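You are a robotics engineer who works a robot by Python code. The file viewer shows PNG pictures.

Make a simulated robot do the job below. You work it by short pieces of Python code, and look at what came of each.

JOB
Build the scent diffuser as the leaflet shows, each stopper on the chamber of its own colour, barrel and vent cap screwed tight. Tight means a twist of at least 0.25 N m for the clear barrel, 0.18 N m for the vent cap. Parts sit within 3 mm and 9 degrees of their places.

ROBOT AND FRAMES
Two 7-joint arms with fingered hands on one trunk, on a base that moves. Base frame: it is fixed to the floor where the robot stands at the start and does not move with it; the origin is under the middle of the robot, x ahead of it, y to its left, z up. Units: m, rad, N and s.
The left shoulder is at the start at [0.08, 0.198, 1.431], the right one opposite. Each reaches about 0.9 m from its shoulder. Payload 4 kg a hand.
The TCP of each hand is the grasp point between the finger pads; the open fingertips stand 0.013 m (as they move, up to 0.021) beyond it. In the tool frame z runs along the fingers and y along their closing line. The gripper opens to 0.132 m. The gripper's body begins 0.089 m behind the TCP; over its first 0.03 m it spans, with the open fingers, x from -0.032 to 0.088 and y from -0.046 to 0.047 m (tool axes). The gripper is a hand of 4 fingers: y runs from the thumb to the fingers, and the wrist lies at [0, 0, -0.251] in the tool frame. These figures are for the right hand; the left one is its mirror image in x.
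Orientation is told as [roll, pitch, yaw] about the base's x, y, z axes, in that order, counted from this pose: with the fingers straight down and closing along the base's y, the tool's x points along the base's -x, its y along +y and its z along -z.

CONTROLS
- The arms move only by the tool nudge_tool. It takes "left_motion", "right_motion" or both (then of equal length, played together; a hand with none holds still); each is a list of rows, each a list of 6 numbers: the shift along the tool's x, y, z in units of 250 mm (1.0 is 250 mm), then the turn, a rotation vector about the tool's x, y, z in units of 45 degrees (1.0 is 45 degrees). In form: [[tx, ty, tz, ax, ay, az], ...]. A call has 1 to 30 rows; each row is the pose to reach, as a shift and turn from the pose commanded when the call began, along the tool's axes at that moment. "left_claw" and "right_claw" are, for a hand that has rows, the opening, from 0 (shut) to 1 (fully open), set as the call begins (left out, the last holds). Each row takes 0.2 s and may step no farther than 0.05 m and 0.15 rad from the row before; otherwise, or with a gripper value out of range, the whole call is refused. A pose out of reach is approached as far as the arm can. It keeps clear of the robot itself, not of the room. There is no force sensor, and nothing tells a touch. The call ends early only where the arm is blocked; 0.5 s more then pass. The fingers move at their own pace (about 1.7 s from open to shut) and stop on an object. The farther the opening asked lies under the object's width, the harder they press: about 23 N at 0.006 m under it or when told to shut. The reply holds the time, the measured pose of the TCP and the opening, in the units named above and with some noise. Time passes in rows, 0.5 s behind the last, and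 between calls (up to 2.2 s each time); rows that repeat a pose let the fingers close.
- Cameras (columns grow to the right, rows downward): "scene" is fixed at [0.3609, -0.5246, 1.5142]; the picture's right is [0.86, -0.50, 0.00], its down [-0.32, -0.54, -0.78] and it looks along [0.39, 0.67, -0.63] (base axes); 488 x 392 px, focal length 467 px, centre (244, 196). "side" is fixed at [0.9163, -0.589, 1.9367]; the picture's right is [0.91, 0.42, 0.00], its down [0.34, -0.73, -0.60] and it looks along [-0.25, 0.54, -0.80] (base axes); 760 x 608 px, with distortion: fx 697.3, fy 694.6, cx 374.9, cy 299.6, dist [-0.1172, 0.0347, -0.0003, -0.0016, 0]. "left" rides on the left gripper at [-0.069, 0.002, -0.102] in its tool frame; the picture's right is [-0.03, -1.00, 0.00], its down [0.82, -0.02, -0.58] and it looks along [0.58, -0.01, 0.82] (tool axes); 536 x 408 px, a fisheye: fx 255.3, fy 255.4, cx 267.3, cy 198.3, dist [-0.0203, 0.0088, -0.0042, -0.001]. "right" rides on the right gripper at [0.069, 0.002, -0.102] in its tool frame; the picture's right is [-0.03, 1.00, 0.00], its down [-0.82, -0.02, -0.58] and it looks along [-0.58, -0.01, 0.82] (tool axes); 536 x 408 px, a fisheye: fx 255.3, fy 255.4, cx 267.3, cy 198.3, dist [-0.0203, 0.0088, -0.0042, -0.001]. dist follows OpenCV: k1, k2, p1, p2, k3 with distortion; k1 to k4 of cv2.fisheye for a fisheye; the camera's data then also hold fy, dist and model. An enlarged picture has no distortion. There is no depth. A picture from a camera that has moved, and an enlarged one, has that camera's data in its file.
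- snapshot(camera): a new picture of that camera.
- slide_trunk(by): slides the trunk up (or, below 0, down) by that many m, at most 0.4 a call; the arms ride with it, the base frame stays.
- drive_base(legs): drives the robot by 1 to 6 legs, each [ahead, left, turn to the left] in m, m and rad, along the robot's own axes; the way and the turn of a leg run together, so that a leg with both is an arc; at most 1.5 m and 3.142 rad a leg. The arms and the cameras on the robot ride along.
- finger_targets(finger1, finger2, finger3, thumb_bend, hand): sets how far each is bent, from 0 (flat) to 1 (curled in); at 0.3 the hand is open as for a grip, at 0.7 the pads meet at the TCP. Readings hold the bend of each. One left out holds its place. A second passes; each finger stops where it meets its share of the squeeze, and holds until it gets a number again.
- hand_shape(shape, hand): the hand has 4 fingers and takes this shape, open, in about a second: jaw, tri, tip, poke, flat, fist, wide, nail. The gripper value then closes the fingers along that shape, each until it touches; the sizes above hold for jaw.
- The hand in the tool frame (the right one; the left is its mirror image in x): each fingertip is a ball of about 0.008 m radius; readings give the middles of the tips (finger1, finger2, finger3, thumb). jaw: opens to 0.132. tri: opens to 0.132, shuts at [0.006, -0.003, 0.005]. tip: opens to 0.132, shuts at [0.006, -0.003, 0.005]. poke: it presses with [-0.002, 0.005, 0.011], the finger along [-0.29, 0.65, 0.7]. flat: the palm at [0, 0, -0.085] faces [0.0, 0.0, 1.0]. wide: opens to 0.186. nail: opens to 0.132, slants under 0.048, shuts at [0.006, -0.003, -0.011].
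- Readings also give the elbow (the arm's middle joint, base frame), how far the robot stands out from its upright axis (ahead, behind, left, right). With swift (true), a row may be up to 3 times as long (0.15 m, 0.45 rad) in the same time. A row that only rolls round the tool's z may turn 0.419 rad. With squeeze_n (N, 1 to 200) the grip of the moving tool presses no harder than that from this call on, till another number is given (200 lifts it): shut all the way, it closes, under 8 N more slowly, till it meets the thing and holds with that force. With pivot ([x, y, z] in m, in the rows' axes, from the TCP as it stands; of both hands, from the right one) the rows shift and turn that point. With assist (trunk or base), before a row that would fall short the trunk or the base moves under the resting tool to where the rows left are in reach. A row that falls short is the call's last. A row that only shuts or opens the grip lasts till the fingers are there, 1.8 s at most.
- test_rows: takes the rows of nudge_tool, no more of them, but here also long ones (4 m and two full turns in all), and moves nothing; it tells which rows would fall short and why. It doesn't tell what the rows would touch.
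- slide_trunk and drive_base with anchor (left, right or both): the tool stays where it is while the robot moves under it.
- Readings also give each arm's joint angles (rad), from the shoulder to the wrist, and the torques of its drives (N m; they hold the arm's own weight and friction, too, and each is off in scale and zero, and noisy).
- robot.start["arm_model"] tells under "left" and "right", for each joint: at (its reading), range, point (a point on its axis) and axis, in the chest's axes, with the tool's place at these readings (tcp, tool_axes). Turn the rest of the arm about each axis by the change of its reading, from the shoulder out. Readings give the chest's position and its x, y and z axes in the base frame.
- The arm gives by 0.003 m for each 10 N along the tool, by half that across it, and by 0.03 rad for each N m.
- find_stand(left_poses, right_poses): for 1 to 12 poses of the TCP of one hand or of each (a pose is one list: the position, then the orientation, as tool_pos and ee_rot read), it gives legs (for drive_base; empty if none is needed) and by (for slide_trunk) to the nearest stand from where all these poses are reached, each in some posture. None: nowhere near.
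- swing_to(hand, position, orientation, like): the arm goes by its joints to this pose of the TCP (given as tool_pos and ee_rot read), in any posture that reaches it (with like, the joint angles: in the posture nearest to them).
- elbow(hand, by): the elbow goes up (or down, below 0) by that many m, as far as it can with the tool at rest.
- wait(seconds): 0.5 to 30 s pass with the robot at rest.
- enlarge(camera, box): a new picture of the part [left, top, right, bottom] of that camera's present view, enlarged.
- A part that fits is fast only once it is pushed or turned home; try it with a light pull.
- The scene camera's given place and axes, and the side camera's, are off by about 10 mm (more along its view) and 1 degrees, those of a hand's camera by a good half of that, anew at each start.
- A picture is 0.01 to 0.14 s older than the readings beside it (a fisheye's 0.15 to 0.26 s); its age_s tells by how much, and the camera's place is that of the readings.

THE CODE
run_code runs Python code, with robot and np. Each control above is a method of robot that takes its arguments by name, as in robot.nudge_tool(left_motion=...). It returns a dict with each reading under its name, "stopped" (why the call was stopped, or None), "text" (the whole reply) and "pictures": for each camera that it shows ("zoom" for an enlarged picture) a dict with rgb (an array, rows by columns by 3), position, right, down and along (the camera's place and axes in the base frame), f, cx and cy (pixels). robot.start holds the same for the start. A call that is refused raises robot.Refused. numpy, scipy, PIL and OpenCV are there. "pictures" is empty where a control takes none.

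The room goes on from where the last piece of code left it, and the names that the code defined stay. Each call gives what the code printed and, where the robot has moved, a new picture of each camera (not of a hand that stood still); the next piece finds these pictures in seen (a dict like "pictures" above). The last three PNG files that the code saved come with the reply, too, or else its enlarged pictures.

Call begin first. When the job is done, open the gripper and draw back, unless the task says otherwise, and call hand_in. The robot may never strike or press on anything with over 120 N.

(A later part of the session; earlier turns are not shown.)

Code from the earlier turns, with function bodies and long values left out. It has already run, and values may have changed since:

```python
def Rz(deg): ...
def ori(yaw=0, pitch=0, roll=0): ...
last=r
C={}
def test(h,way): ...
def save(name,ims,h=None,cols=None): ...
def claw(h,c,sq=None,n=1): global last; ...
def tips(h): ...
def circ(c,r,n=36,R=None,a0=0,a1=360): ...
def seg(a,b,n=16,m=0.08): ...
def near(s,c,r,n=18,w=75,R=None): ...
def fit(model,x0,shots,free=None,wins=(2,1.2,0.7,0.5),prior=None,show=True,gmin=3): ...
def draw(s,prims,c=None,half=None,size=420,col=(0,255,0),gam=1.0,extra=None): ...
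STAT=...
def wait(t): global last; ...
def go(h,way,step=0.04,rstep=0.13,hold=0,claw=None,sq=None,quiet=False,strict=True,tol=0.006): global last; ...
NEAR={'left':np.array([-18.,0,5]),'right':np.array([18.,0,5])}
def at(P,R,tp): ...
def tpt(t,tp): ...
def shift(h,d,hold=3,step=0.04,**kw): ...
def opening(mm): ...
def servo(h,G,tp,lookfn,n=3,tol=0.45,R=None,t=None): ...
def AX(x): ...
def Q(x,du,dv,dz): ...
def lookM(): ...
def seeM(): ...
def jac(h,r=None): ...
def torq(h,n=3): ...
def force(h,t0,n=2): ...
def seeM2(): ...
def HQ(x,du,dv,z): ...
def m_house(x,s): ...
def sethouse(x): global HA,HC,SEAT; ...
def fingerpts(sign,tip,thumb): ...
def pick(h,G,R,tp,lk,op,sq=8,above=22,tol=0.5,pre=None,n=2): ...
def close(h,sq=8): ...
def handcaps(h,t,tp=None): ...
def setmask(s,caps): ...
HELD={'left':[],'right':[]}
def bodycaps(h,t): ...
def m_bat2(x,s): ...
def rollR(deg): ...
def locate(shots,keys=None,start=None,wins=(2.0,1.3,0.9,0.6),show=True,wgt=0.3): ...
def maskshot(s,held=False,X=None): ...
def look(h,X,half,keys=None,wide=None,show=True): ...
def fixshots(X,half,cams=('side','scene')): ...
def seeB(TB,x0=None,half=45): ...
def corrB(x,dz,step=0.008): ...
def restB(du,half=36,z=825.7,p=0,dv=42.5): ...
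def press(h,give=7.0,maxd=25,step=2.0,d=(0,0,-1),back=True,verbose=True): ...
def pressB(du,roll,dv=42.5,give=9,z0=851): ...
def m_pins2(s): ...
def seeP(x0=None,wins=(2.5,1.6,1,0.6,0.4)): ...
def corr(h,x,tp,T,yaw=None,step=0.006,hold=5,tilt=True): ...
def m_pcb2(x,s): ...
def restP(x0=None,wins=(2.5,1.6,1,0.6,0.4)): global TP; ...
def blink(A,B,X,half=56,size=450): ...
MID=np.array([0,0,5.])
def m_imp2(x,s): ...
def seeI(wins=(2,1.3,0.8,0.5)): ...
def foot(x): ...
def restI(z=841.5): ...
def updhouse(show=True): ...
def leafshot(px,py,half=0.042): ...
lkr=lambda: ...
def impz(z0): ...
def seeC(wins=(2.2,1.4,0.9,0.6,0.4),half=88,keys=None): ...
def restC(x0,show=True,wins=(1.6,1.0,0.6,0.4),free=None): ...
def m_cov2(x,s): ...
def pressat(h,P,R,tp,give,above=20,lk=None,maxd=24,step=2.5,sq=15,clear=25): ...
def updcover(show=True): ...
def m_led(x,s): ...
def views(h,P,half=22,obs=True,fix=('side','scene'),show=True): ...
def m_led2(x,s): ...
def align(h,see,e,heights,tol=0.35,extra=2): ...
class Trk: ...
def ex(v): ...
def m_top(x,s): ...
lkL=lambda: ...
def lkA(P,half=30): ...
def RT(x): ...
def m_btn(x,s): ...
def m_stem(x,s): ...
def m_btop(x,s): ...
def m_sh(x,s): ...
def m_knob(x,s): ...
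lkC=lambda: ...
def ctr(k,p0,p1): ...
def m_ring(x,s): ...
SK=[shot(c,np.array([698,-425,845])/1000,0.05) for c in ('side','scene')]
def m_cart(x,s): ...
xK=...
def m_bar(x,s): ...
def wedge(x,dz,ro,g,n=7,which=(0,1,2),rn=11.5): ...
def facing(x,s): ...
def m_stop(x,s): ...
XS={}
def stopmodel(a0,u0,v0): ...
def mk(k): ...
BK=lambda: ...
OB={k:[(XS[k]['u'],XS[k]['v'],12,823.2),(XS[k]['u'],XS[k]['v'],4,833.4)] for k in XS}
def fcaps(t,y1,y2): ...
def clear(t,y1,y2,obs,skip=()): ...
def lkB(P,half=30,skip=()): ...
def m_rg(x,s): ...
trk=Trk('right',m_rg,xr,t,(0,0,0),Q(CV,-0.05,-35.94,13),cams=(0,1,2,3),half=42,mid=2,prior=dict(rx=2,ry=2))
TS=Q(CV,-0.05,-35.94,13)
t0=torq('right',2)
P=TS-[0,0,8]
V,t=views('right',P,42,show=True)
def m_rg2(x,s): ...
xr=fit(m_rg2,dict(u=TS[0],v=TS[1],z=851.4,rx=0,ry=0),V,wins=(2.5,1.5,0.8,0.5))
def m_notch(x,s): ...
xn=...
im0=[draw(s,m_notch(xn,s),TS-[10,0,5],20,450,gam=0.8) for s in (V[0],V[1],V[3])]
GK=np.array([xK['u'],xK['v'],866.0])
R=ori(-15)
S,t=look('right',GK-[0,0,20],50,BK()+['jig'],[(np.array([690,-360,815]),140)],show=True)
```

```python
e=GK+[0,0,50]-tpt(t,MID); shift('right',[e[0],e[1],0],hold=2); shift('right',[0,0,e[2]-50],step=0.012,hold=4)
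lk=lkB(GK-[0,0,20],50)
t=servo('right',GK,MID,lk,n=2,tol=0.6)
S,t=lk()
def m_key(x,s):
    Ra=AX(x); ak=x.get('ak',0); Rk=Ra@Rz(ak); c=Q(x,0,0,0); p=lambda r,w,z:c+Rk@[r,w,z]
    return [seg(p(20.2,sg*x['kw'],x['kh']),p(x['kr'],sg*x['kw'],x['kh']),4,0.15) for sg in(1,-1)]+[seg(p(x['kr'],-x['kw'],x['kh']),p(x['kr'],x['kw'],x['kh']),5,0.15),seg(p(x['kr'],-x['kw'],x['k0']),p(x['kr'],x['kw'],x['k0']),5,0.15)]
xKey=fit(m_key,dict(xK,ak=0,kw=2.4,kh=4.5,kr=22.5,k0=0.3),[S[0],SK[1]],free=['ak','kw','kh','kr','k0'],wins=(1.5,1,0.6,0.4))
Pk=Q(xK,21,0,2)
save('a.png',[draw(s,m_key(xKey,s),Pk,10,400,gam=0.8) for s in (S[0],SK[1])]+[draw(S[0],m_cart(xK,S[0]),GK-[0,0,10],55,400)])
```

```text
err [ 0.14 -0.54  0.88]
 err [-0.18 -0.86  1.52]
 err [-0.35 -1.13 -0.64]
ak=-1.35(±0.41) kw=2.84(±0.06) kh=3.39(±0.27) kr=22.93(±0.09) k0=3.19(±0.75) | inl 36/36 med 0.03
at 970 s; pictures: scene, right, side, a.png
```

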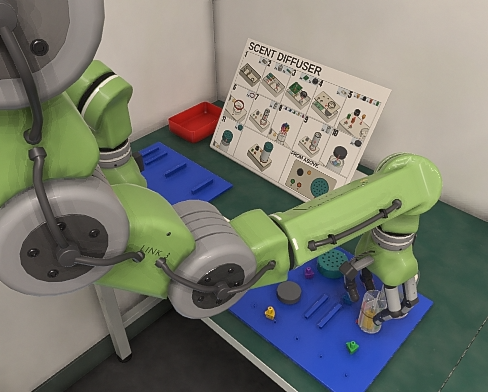

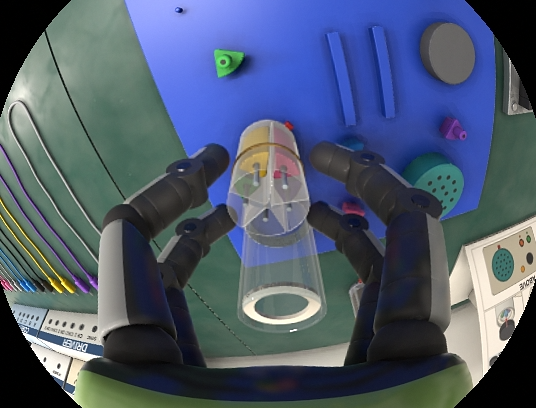

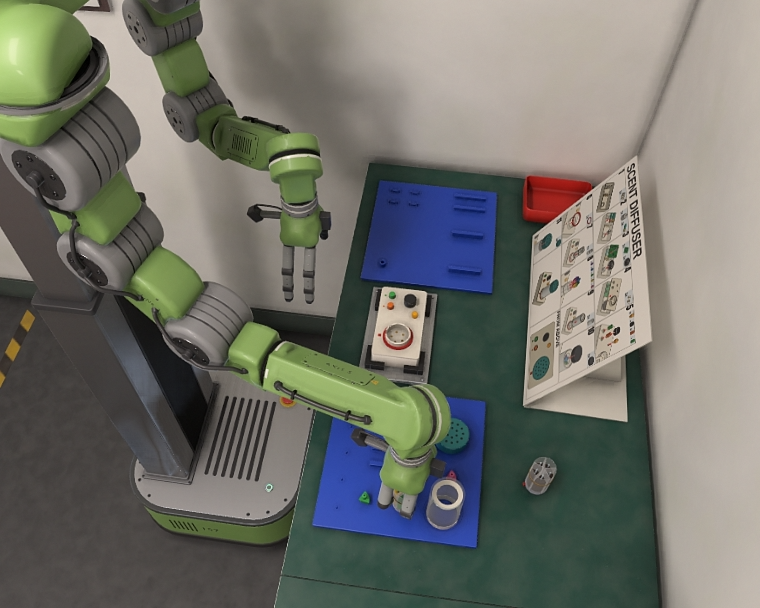

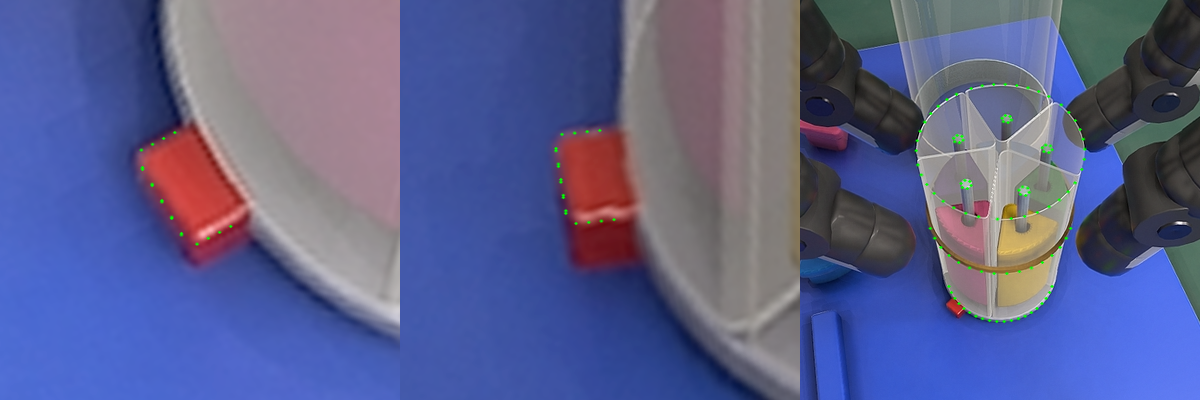

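```python
shift('right',[-0.3,-1.0,0],hold=3)
close('right',14)
del STAT['B_cart']; del OB['cart']
lk=lkB(GK-[0,0,20],50)
S,t=lk(); V=[S[0]]+fixshots(GK-[0,0,20],50)
xc=fit(m_cart,xK,V,free=['u','v','z','a','rx','ry'],wins=(2,1.3,0.8,0.5))
trk=Trk('right',m_cart,xc,t,(0,0,0),[xn['u'],xn['v'],TS[2]],cams=(0,1,2,3),half=50,mid=33,free=('u','v','z','rx','ry','a'),prior=dict(rx=2,ry=2,a=2))
shift('right',[0,0,15],step=0.004,hold=4)
S,t=lkB(GK,50)(); V=[S[0]]+fixshots(GK,50)
xc=fit(m_cart,trk.guess(t),V,free=['u','v','z','a','rx','ry'],wins=(2,1.3,0.8,0.5)); trk.keep(xc,t); print(trk.tp,tips('right'))
save('a.png',[draw(s,m_cart(xc,s),GK,50,520) for s in V])
```

```text
closed 0.0172 [[18.0, 15.8, 3.9], [-18.1, 14.5, 4.1], [-17.8, -14.7, 3.9], [19.9, -13.6, 5.3]]
u=698.67(±0.12) v=-425.38(±0.11) z=811.38(±0.16) a=116.13(±0.50) rx=-0.03(±0.11) ry=-1.25(±0.10) | inl 148/318 med 0.12
u=697.31(±0.11) v=-425.07(±0.10) z=827.67(±0.14) a=116.44(±0.45) rx=0.12(±0.10) ry=-0.64(±0.09) | inl 139/318 med 0.12
[-0.0479  0.5491 60.6505] [[18.0, 15.8, 3.9], [-17.8, 14.9, 3.5], [-18.2, -14.2, 4.1], [19.9, -13.6, 5.3]]
at 976 s; pictures: scene, right, side, a.png
```

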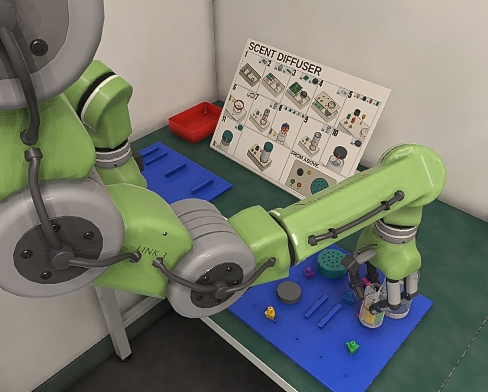

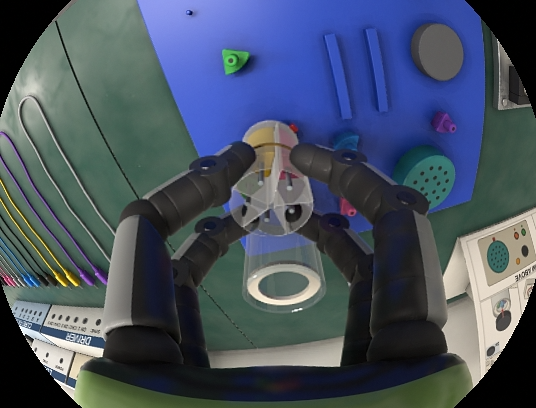

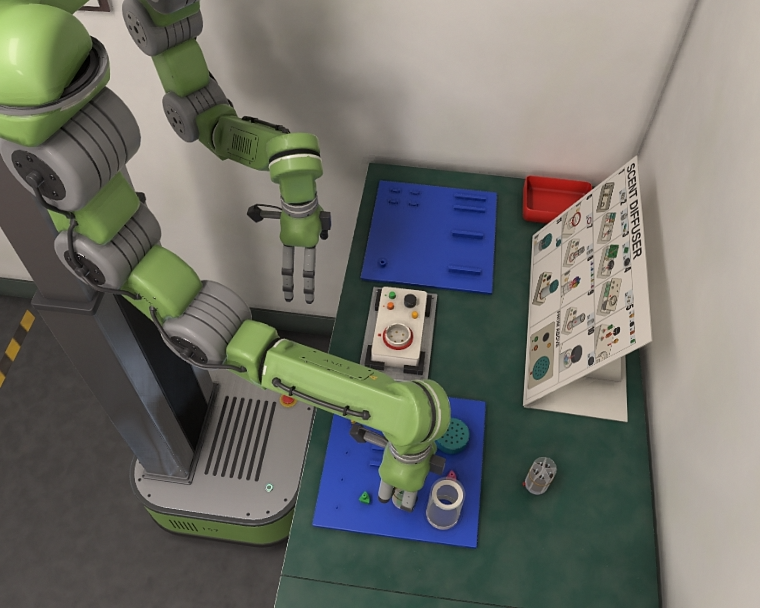

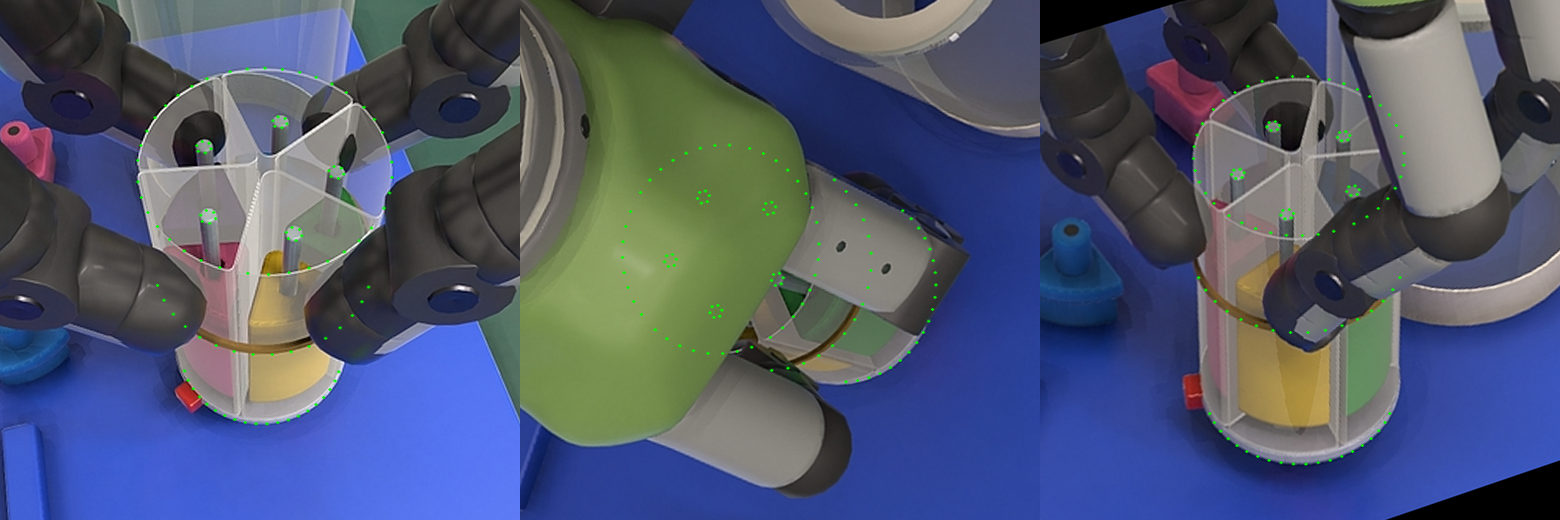

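```python
shift('right',[0,0,75],step=0.015,hold=0)
HELD['right']=[(trk.tp+[0,0,-12],trk.tp+[0,0,-60],25)]
TS=np.array([xn['u'],xn['v'],TS[2]]); trk.T=TS; AK=179.2
def m_cart2(x,s): 
    P=m_cart(x,s)
    if s.cam in('right','left','scene'): P+=m_key(dict(x,kw=2.6,kh=3.9,kr=22.8,k0=0.2),s)[2:]
    return P
trk.model=m_cart2
R=Rz(AK-xc['a'])@AX(dict(rx=-xc['rx'],ry=-xc['ry']))@C['right'][1]
go('right',[at([680,-350,905],C['right'][1],trk.tp),at(TS+[0,0,42],R,trk.tp),at(TS+[0,0,14],R,trk.tp)],step=0.02,hold=5,quiet=True)
e=trk(wins=(2.5,1.5,0.8,0.5))
corr('right',trk.x,trk.tp,TS+[0,0,7],yaw=AK); e=trk(size=450)
```

```text
tip-target [ 1.96 -1.98 14.28] tilt 0.0 0.3 yaw 178.6 inhand [ 0.6  1.  59.3] give [ 2.5 -1.8 -1.1]
tip-target [-0.22  0.69  7.57] tilt -0.0 0.3 yaw 179.1 inhand [ 0.3  1.  60.5] give [ 2.7 -1.3  0.6]
at 984 s; pictures: scene, right, side, a.png
```

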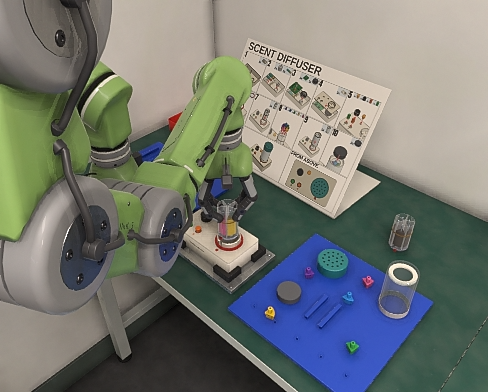

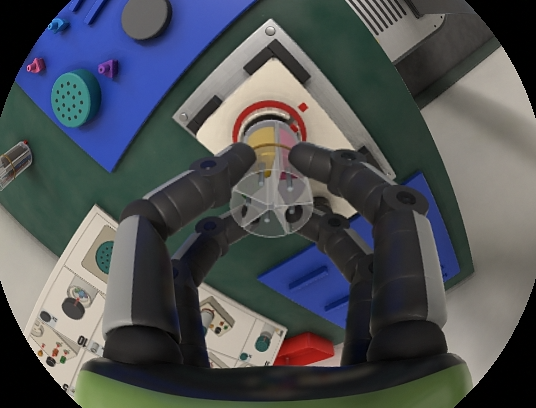

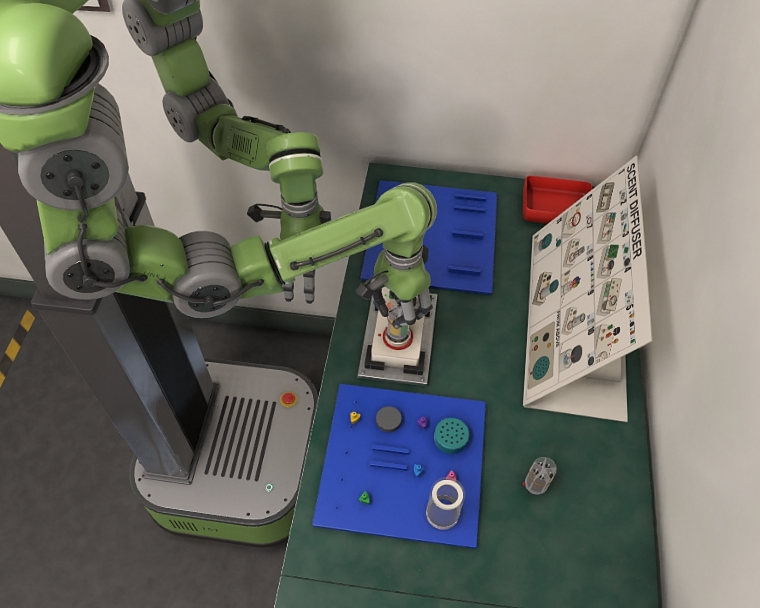

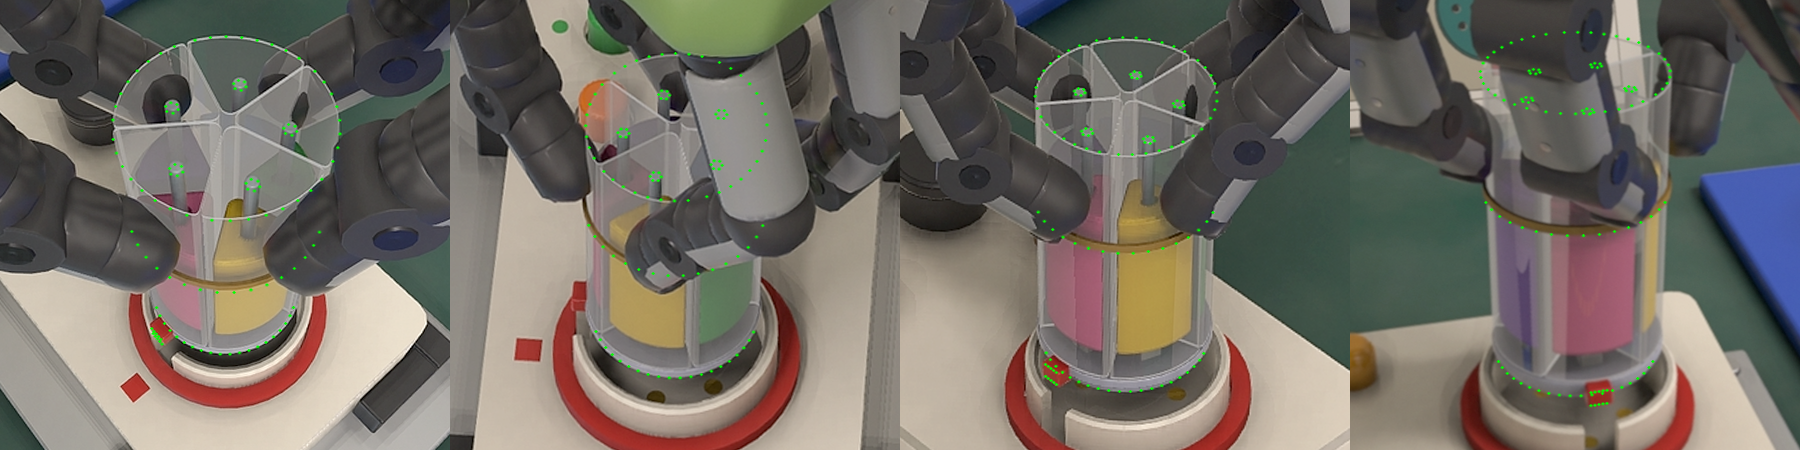

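```python
e=align('right',trk,e,[2.0],tol=0.35,extra=1)
Pn=TS+[-22,0,0]; V,t=views('right',Pn,14,show=False)
save('b.png',[draw(s,[],Pn,14,400,gam=0.8) for s in V])
```

```text
tip-target [0.4  1.11 1.23] tilt 0.0 0.3 yaw 179.1 inhand [ 0.4  1.  60. ] give [ 3.2 -0.3 -0.6]
tip-target [-0.05 -0.63  0.37] tilt -0.6 0.3 yaw 178.9 inhand [ 0.9  0.6 59.7] give [ 3.1 -0.4 -1.5]
at 988 s; pictures: scene, right, side, a.png, b.png
```

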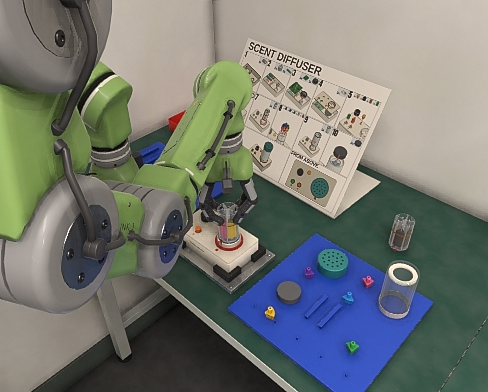

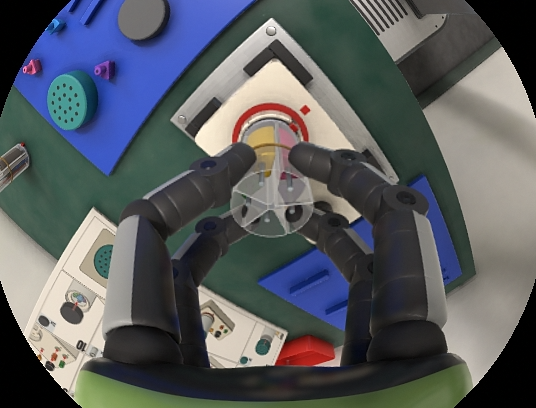

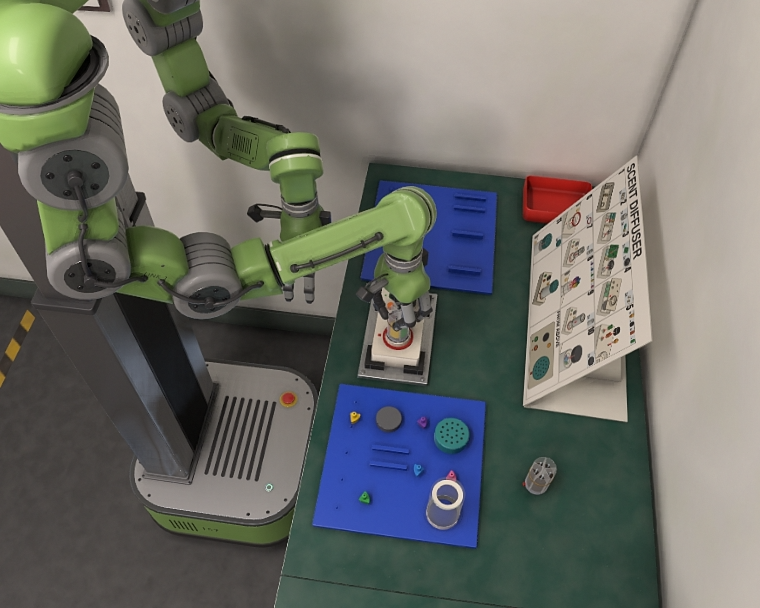

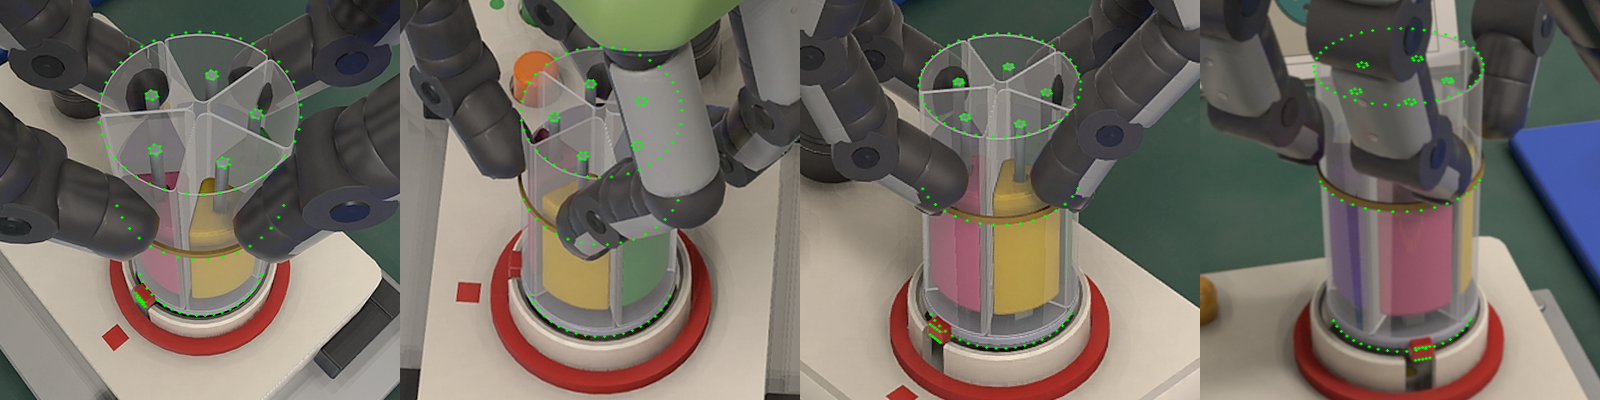

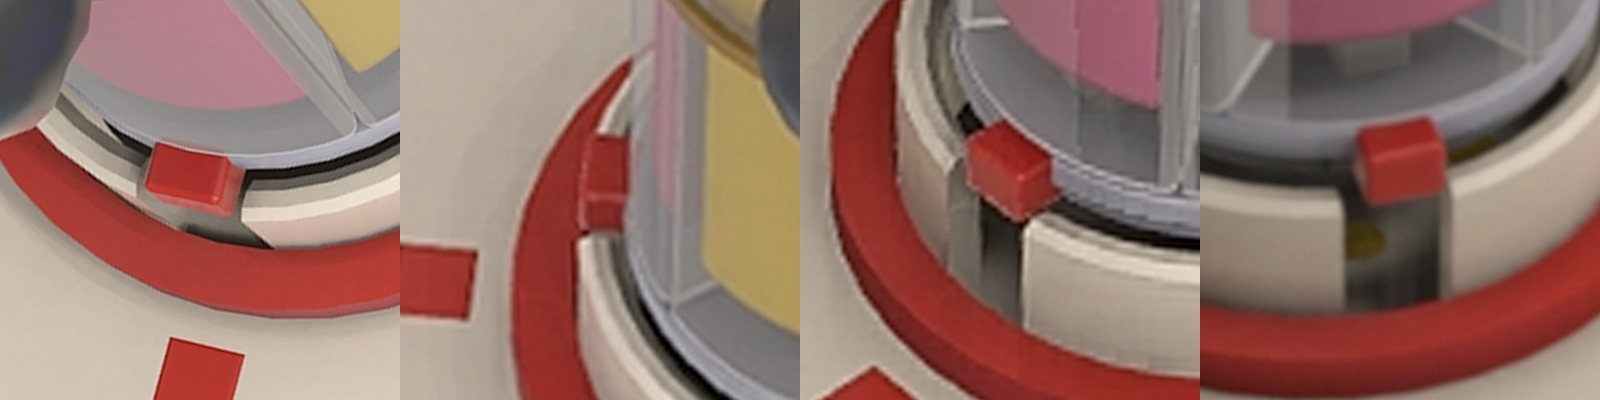

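```python
t0=torq('right',2)
shift('right',[0,0.5,-3],step=0.001,hold=4); print(force('right',t0).round(1)); e=trk()
for i in range(4):
    shift('right',[-e[0]*0.6,-e[1]*0.6,-2.5] if i==0 else [0,0,-2.5],step=0.001,hold=3); fz=force('right',t0); print(fz.round(1))
    if fz[2]<-7: break
e=trk()
```

```text
[-0.5 -0.5  0.4 -0.  -0.1 -0. ]
tip-target [-0.03 -0.89 -1.88] tilt -0.6 0.4 yaw 178.8 inhand [ 0.9  0.5 60.3] give [ 3.1 -1.1 -0.1]
[-0.6 -0.7 -0.3  0.2 -0.  -0. ]
[ 0.2 -0.8  0.6  0.3  0.  -0. ]
[-0.4 -0.5  0.2  0.1 -0.1  0. ]
[ 0.3 -0.2  0.3  0.2  0.1 -0. ]
tip-target [ -0.41   0.86 -12.1 ] tilt -0.5 0.3 yaw 178.7 inhand [ 0.7  0.7 60.3] give [ 2.5 -0.1 -0.3]
at 1000 s; pictures: scene, right, side, a.png
```

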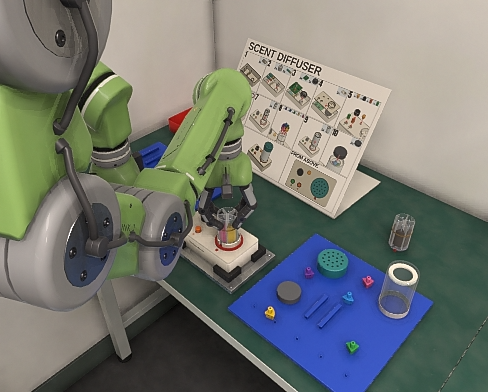

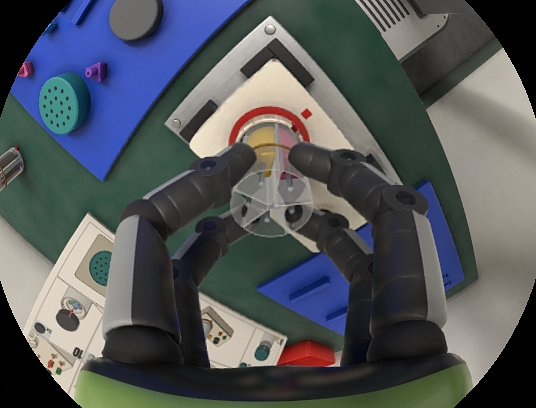

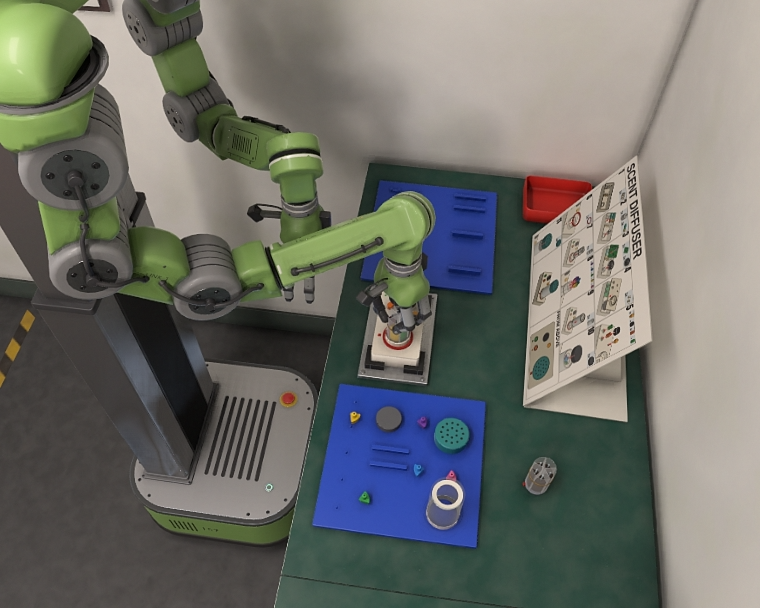

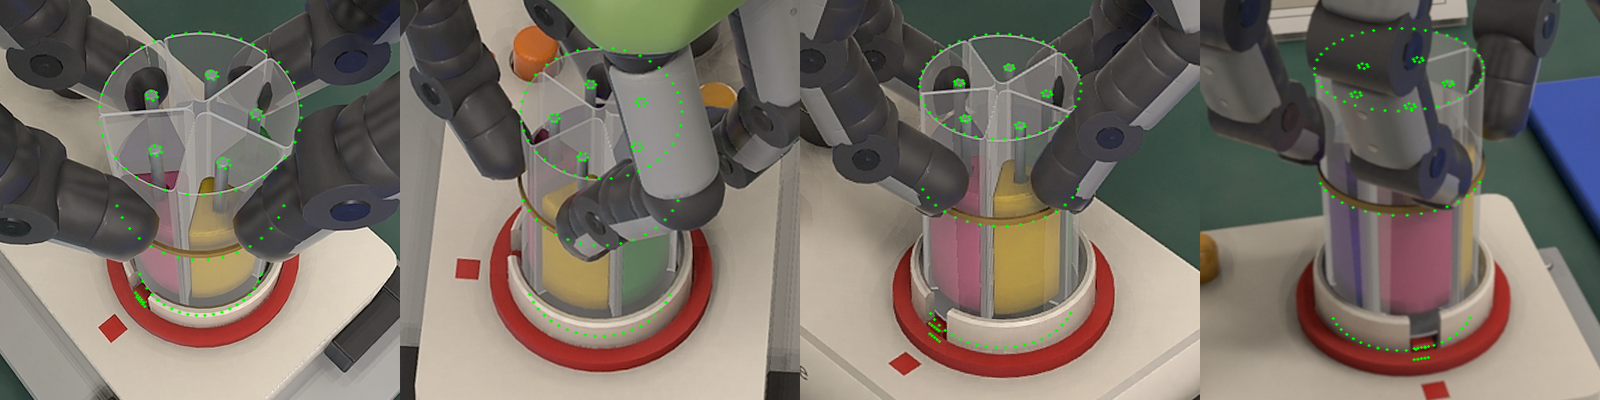

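```python
def m_cartT(x,s): return m_cart(x,s)[:10]+[m_cart(x,s)[11]]
trk.model=m_cartT
shift('right',[0.2,-0.6,0],hold=1)
g=press('right',give=6,maxd=9,step=1.5,back=True)
e=trk()
claw('right',opening(38)); wait(0.5); HELD['right']=[]
shift('right',[0,0,55],step=0.008,hold=3)
P=TS+[0,0,40]; V,t=views('right',P,40,show=True)
CT=fit(m_cartT,trk.x,V,free=['u','v','z','a','rx','ry'],wins=(1.5,0.8,0.5))
save('a.png',[draw(s,m_cartT(CT,s),P,40,420,gam=0.8) for s in V])
```

```text
press cmd:moved/force 2:0.6/2N 3:0.4/5N 4:0.7/10N 6:0.7/9N 8:0.9/11N | give 6.6 right pos [ 653.1 -125.8  911.9] dpos [ 1.7 -0.3  6.6] drot(deg) [ 0.23  0.   -0.1 ] w 17.3 [[18.0, 16.8, 4.1], [-18.1, 15.2, 4.0], [-18.0, -13.3, 4.3], [18.7, -14.6, 4.5]]
tip-target [  0.6    0.76 -12.63] tilt -0.1 0.2 yaw 179.0 inhand [ 0.5  1.2 60.6] give [ 3.4 -0.2  0.3]
loc right [ 654.3 -125.6  965.9] -cmd [ 2.9 -0.1 -1. ] [ 0.06  0.06 -0.09] -meas [-0.2  0.7 -0.8] [ 0.03 -0.05  0.12] inl 225/283
u=653.63(±0.18) v=-126.08(±0.18) z=851.56(±0.06) a=175.46(±0.28) rx=0.10(±0.15) ry=0.04(±0.15) | inl 273/344 med 0.08
at 1013 s; pictures: scene, right, side, a.png
```

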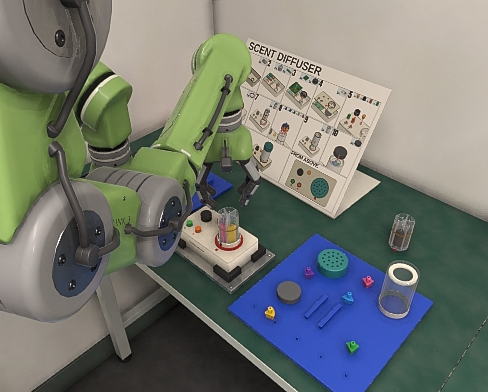

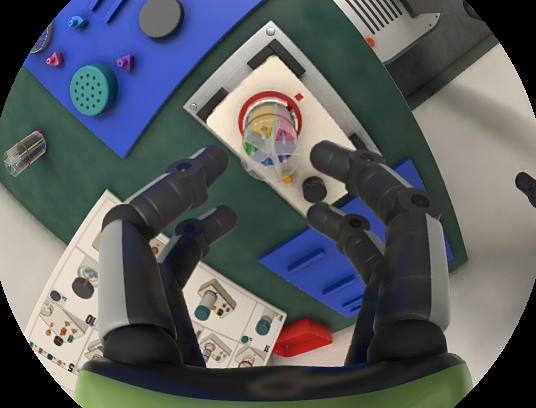

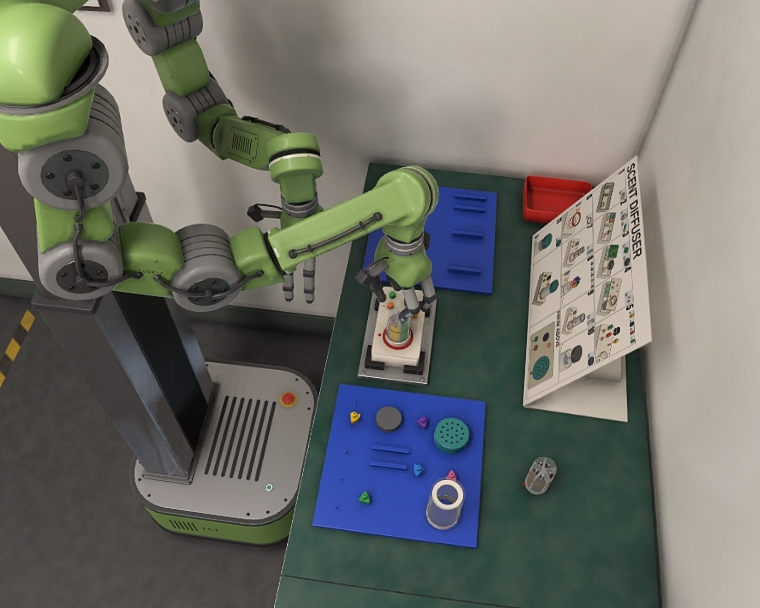

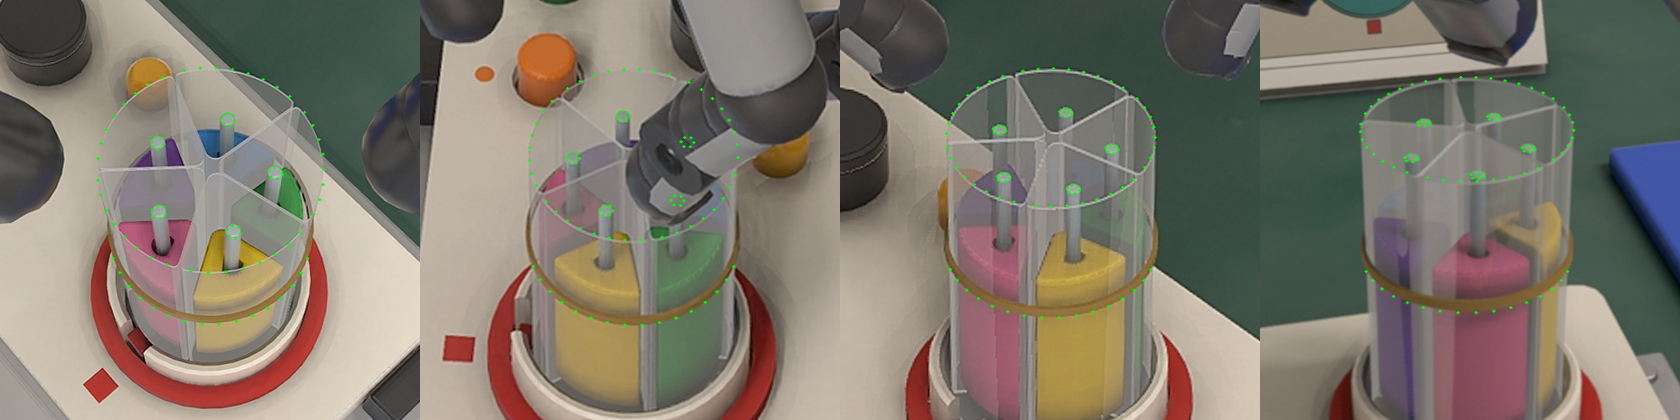

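```python
IDX=dict(pink=0,yellow=1,green=2,blue=3,purple=4); FAR=np.array([-18.,0,5])
for k in XS:
    G=np.array([XS[k]['u'],XS[k]['v'],830.4]); ta=CT['a']+72*IDX[k]
    for sg in(-90,90):
        y0=(XS[k]['a']+sg+180)%360-180; y1=(ta+sg+140)%360-140
        print(k,'pick %.0f place %.0f'%(y0,y1),'near',clear(at(G,ori(y0),NEAR['right']),16,16,OB,[k]),'far',clear(at(G,ori(y0),FAR),16,16,OB,[k]))
G=np.array([XS['green']['u'],XS['green']['v'],830.4])
print(test('right',[at(G+[0,0,140],ori(60),NEAR['right']),at(G+[0,0,100],ori(115),NEAR['right']),at(G,ori(115),NEAR['right'])]))
G=np.array([XS['pink']['u'],XS['pink']['v'],830.4])
print(test('right',[at(G+[0,0,140],ori(0),FAR),at(G+[0,0,100],ori(-66),FAR),at(G,ori(-66),FAR)]))
```

```text
yellow pick -129 place 157 near (np.float64(19.2), 'filt') far (np.float64(1.6), 'filt')
yellow pick 51 place -23 near (np.float64(1.6), 'filt') far (np.float64(19.2), 'filt')
purple pick -91 place 13 near (np.float64(-2.1), 'cap') far (np.float64(-1.7), 'cap')
purple pick 89 place 193 near (np.float64(-1.7), 'cap') far (np.float64(-2.1), 'cap')
blue pick 106 place -59 near (np.float64(6.0), 'cap') far (np.float64(3.1), 'barrel')
blue pick -74 place 121 near (np.float64(3.1), 'barrel') far (np.float64(6.0), 'cap')
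pink pick -66 place 85 near (np.float64(-12.0), 'barrel') far (np.float64(-1.3), 'cap')
pink pick 114 place -95 near (np.float64(-1.3), 'cap') far (np.float64(-12.0), 'barrel')
green pick -65 place -131 near (np.float64(32.4), 'barrel') far (np.float64(51.5), 'barrel')
green pick 115 place 49 near (np.float64(51.5), 'barrel') far (np.float64(32.4), 'barrel')
every row is in reach
right fingertips at the last pose, as now bent (base frame): [[0.715, -0.239, 0.83], [0.691, -0.213, 0.831], [0.73, -0.176, 0.831], [0.755, -0.204, 0.83]]
every row is in reach
right fingertips at the last pose, as now bent (base frame): [[0.848, -0.082, 0.829], [0.872, -0.109, 0.83], [0.831, -0.145, 0.83], [0.807, -0.117, 0.829]]
at 1013 s; pictures: scene, side
```

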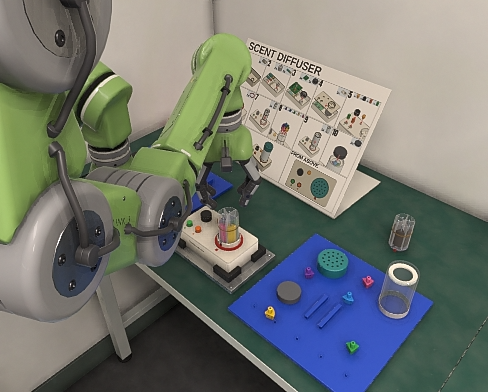

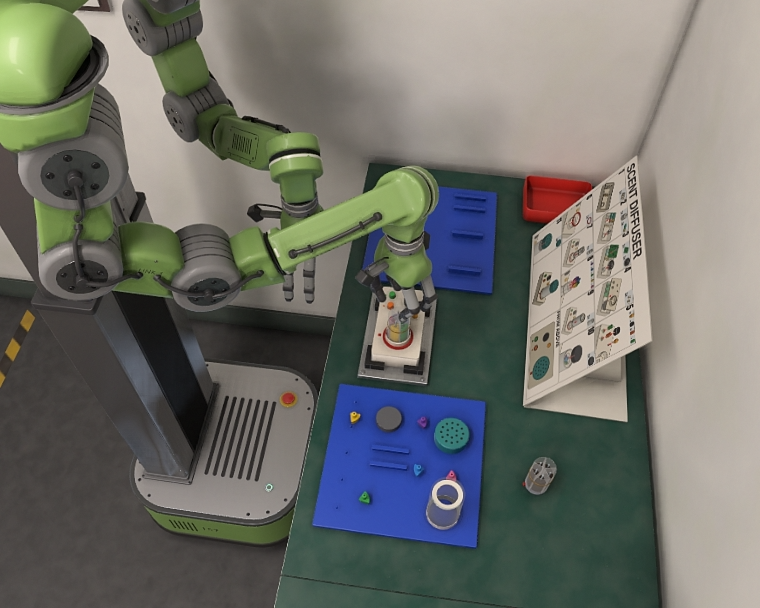

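```python
for k in ('pink','purple'):
    G=np.array([XS[k]['u'],XS[k]['v'],830.4])
    print(k,[(y,min(clear(at(G,ori(y),FAR),15,15,OB,[k]),clear(at(G,ori(y),FAR),9,5,OB,[k]))) for y in range(-120,-20,10)])
```

```text
pink [(-120, (np.float64(-1.7), 'cap')), (-110, (np.float64(-1.5), 'cap')), (-100, (np.float64(0.8), 'cap')), (-90, (np.float64(3.2), 'cap')), (-80, (np.float64(2.5), 'cap')), (-70, (np.float64(-0.2), 'cap')), (-60, (np.float64(-1.7), 'cap')), (-50, (np.float64(-1.6), 'cap')), (-40, (np.float64(-6.8), 'barrel')), (-30, (np.float64(-12.0), 'barrel'))]
purple [(-120, (np.float64(-2.2), 'cap')), (-110, (np.float64(-2.5), 'cap')), (-100, (np.float64(-2.2), 'cap')), (-90, (np.float64(-1.2), 'cap')), (-80, (np.float64(0.8), 'cap')), (-70, (np.float64(3.5), 'cap')), (-60, (np.float64(6.8), 'filt')), (-50, (np.float64(3.1), 'filt')), (-40, (np.float64(0.2), 'filt')), (-30, (np.float64(-0.2), 'filt'))]
at 1013 s; pictures: none, as the robot has not moved
```

```python
def stop_reach(k,yaw,tp,zg=830.4):
    G=np.array([XS[k]['u'],XS[k]['v'],zg]); R=ori(yaw); lk=lkB(G-[0,0,8],24)
    z=max(C['right'][0][2],0.975)
    go('right',[([C['right'][0][0],C['right'][0][1],z],None),at([G[0],G[1],z*1000-5],R,tp),at(G+[0,0,85],R,tp)],claw=opening(15),hold=2,quiet=True)
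    S,t=lk(); e=G+[0,0,85]-tpt(t,tp); print('high',e.round(1))
    shift('right',[e[0],e[1],0],hold=0); shift('right',[0,0,e[2]-85+16],step=0.02,hold=4)
    S,t=lk(); e=G+[0,0,16]-tpt(t,tp); print('above',e.round(2))
    shift('right',[e[0]*0.8,e[1]*0.8,0],hold=1); shift('right',[0,0,e[2]-16+1.5],step=0.006,hold=4)
    t=servo('right',G,tp,lk,n=3,tol=0.5)
    S,t=lk(); V=[S[0]]+fixshots(G-[0,0,8],24); m=stopmodel(XS[k]['a'],XS[k]['u'],XS[k]['v'])
    print('final',(G-tpt(t,tp)).round(2),tips('right'))
    save('a.png',[draw(s,m(XS[k],s),G-[0,0,6],26,480,gam=0.8) for s in V])
    return G
G=stop_reach('pink',-87,FAR)
```

```text
high [-2.4  1.2 -0.5]
above [-0.08 -0.87  0.74]
 err [ 0.34  0.26 -2.38]
 err [0.67 0.26 0.03]
 err [-0.25  0.48 -0.04]
final [-0.22  0.48  0.01] [[18.0, 14.9, 6.5], [-18.1, 16.0, 5.1], [-18.2, -15.8, 5.9], [19.8, -15.7, 5.8]]
at 1025 s; pictures: scene, right, side, a.png
```

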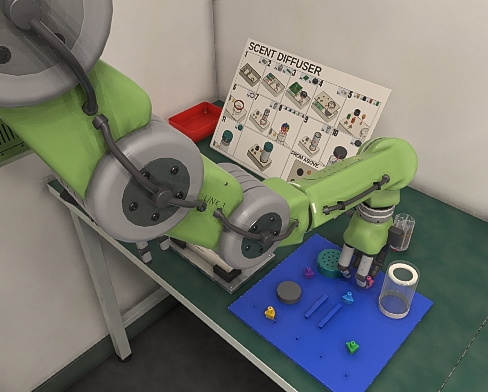

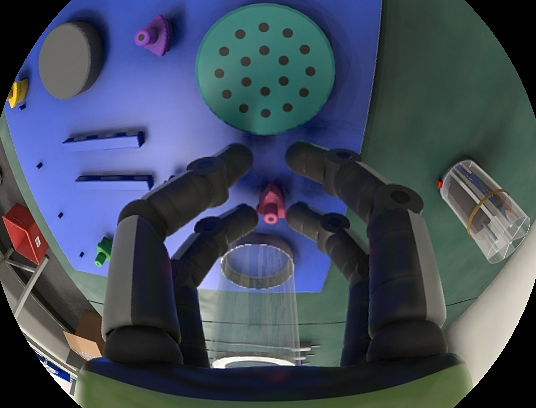

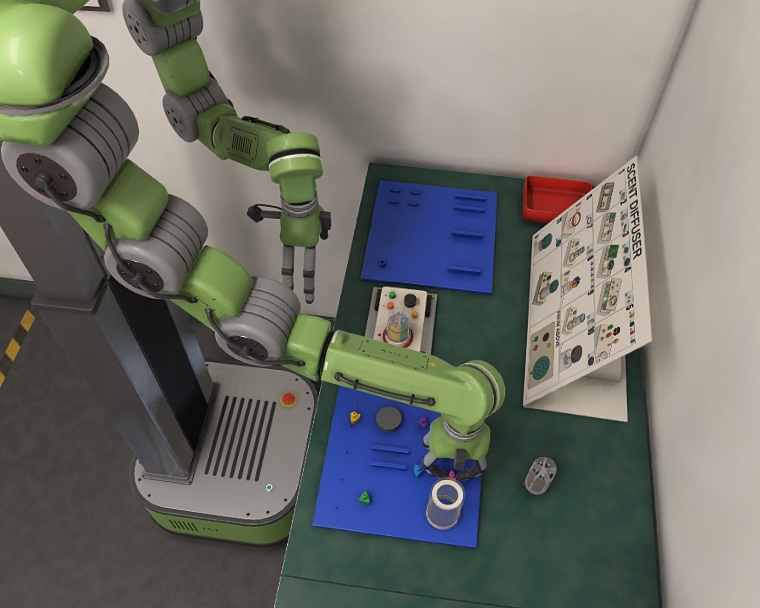

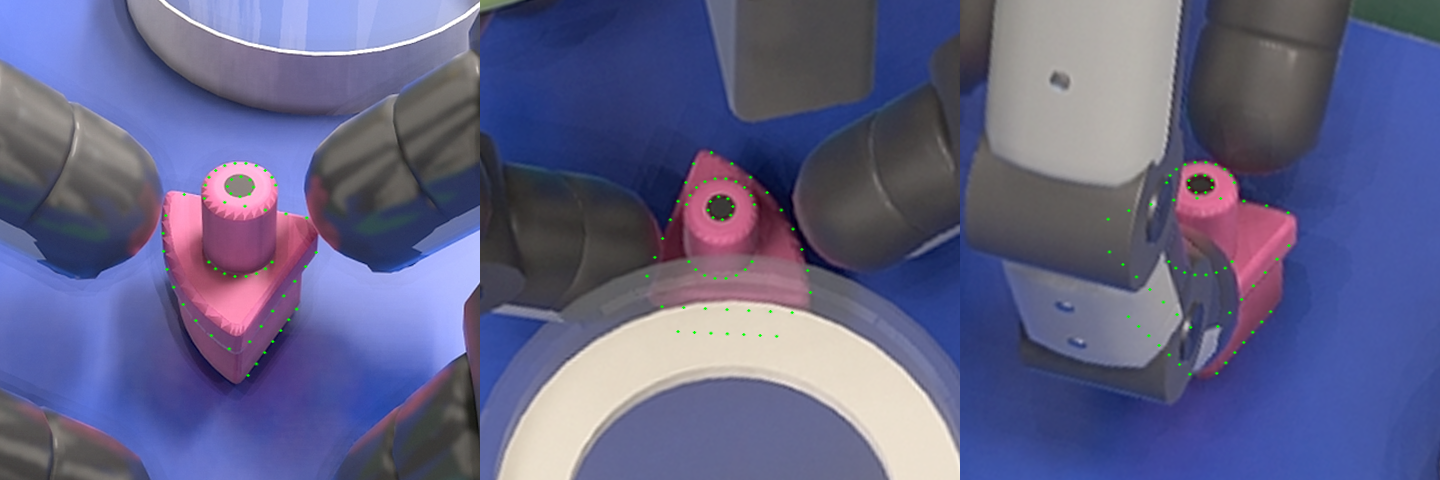

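```python
def m_stopd(ref):
    """model whose choice of visible edges follows the guess given in ref"""
    return lambda x,s: m_stop(dict(x,a0=ref['a'],u0=ref['u'],v0=ref['v']),s)
class STrk(Trk):
    def guess(S,t):
        g=Trk.guess(S,t); S.ref.update(g); return g
def stop_lift(k,sq=7):
    global trk
    G=np.array([XS[k]['u'],XS[k]['v'],822.]); close('right',sq)
    del STAT['B_'+k]; del OB[k]
    S,t=lkB(G,24)(); V=[S[0]]+fixshots(G,24); ref=dict(XS[k]); m=m_stopd(ref)
    x=fit(m,XS[k],V,free=['u','v','z','a','rx','ry'],wins=(2,1.3,0.8,0.5),prior=dict(rx=2,ry=2,a=5))
    trk=STrk('right',m,x,t,(0,0,0),[0,0,0],cams=(0,1,2,3),half=24,mid=8,free=('u','v','z','rx','ry','a'),prior=dict(rx=2,ry=2,a=2)); trk.ref=ref
    HELD['right']=[(trk.tp-[0,0,8],trk.tp-[0,0,16],13)]
    shift('right',[0,0,15],step=0.004,hold=4)
    S,t=lkB(G+[0,0,15],24)(); V=[S[0]]+fixshots(G+[0,0,15],24)
    x=fit(m,trk.guess(t),V,free=['u','v','z','a','rx','ry'],wins=(1.5,1,0.7,0.5),prior=dict(rx=2,ry=2,a=3)); trk.keep(x,t); print(trk.tp.round(1),tips('right'))
    save('a.png',[draw(s,m(x,s),Q(x,0,0,12),24,480,gam=0.8) for s in V])
print(last['right_elbow'])
stop_lift('pink')
```

```text
[0.5493, -0.1647, 1.1547]
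closed 0.0014 [[17.8, 4.5, 4.3], [-18.7, 9.1, 4.8], [-18.1, -10.6, 4.7], [19.1, -6.5, 5.1]]
u=771.46(±0.12) v=-375.41(±0.09) z=810.01(±0.10) a=24.59(±0.75) rx=-0.06(±0.38) ry=-1.28(±0.44) | inl 74/175 med 0.08
u=771.27(±0.11) v=-374.79(±0.08) z=824.70(±0.09) a=24.61(±0.76) rx=0.03(±0.35) ry=-1.80(±0.39) | inl 81/175 med 0.11
[-17.3  -0.3  25.9] [[17.8, 4.5, 4.3], [-18.7, 9.1, 4.8], [-17.5, -10.5, 6.0], [19.1, -6.5, 5.1]]
at 1029 s; pictures: scene, right, side, a.png
```

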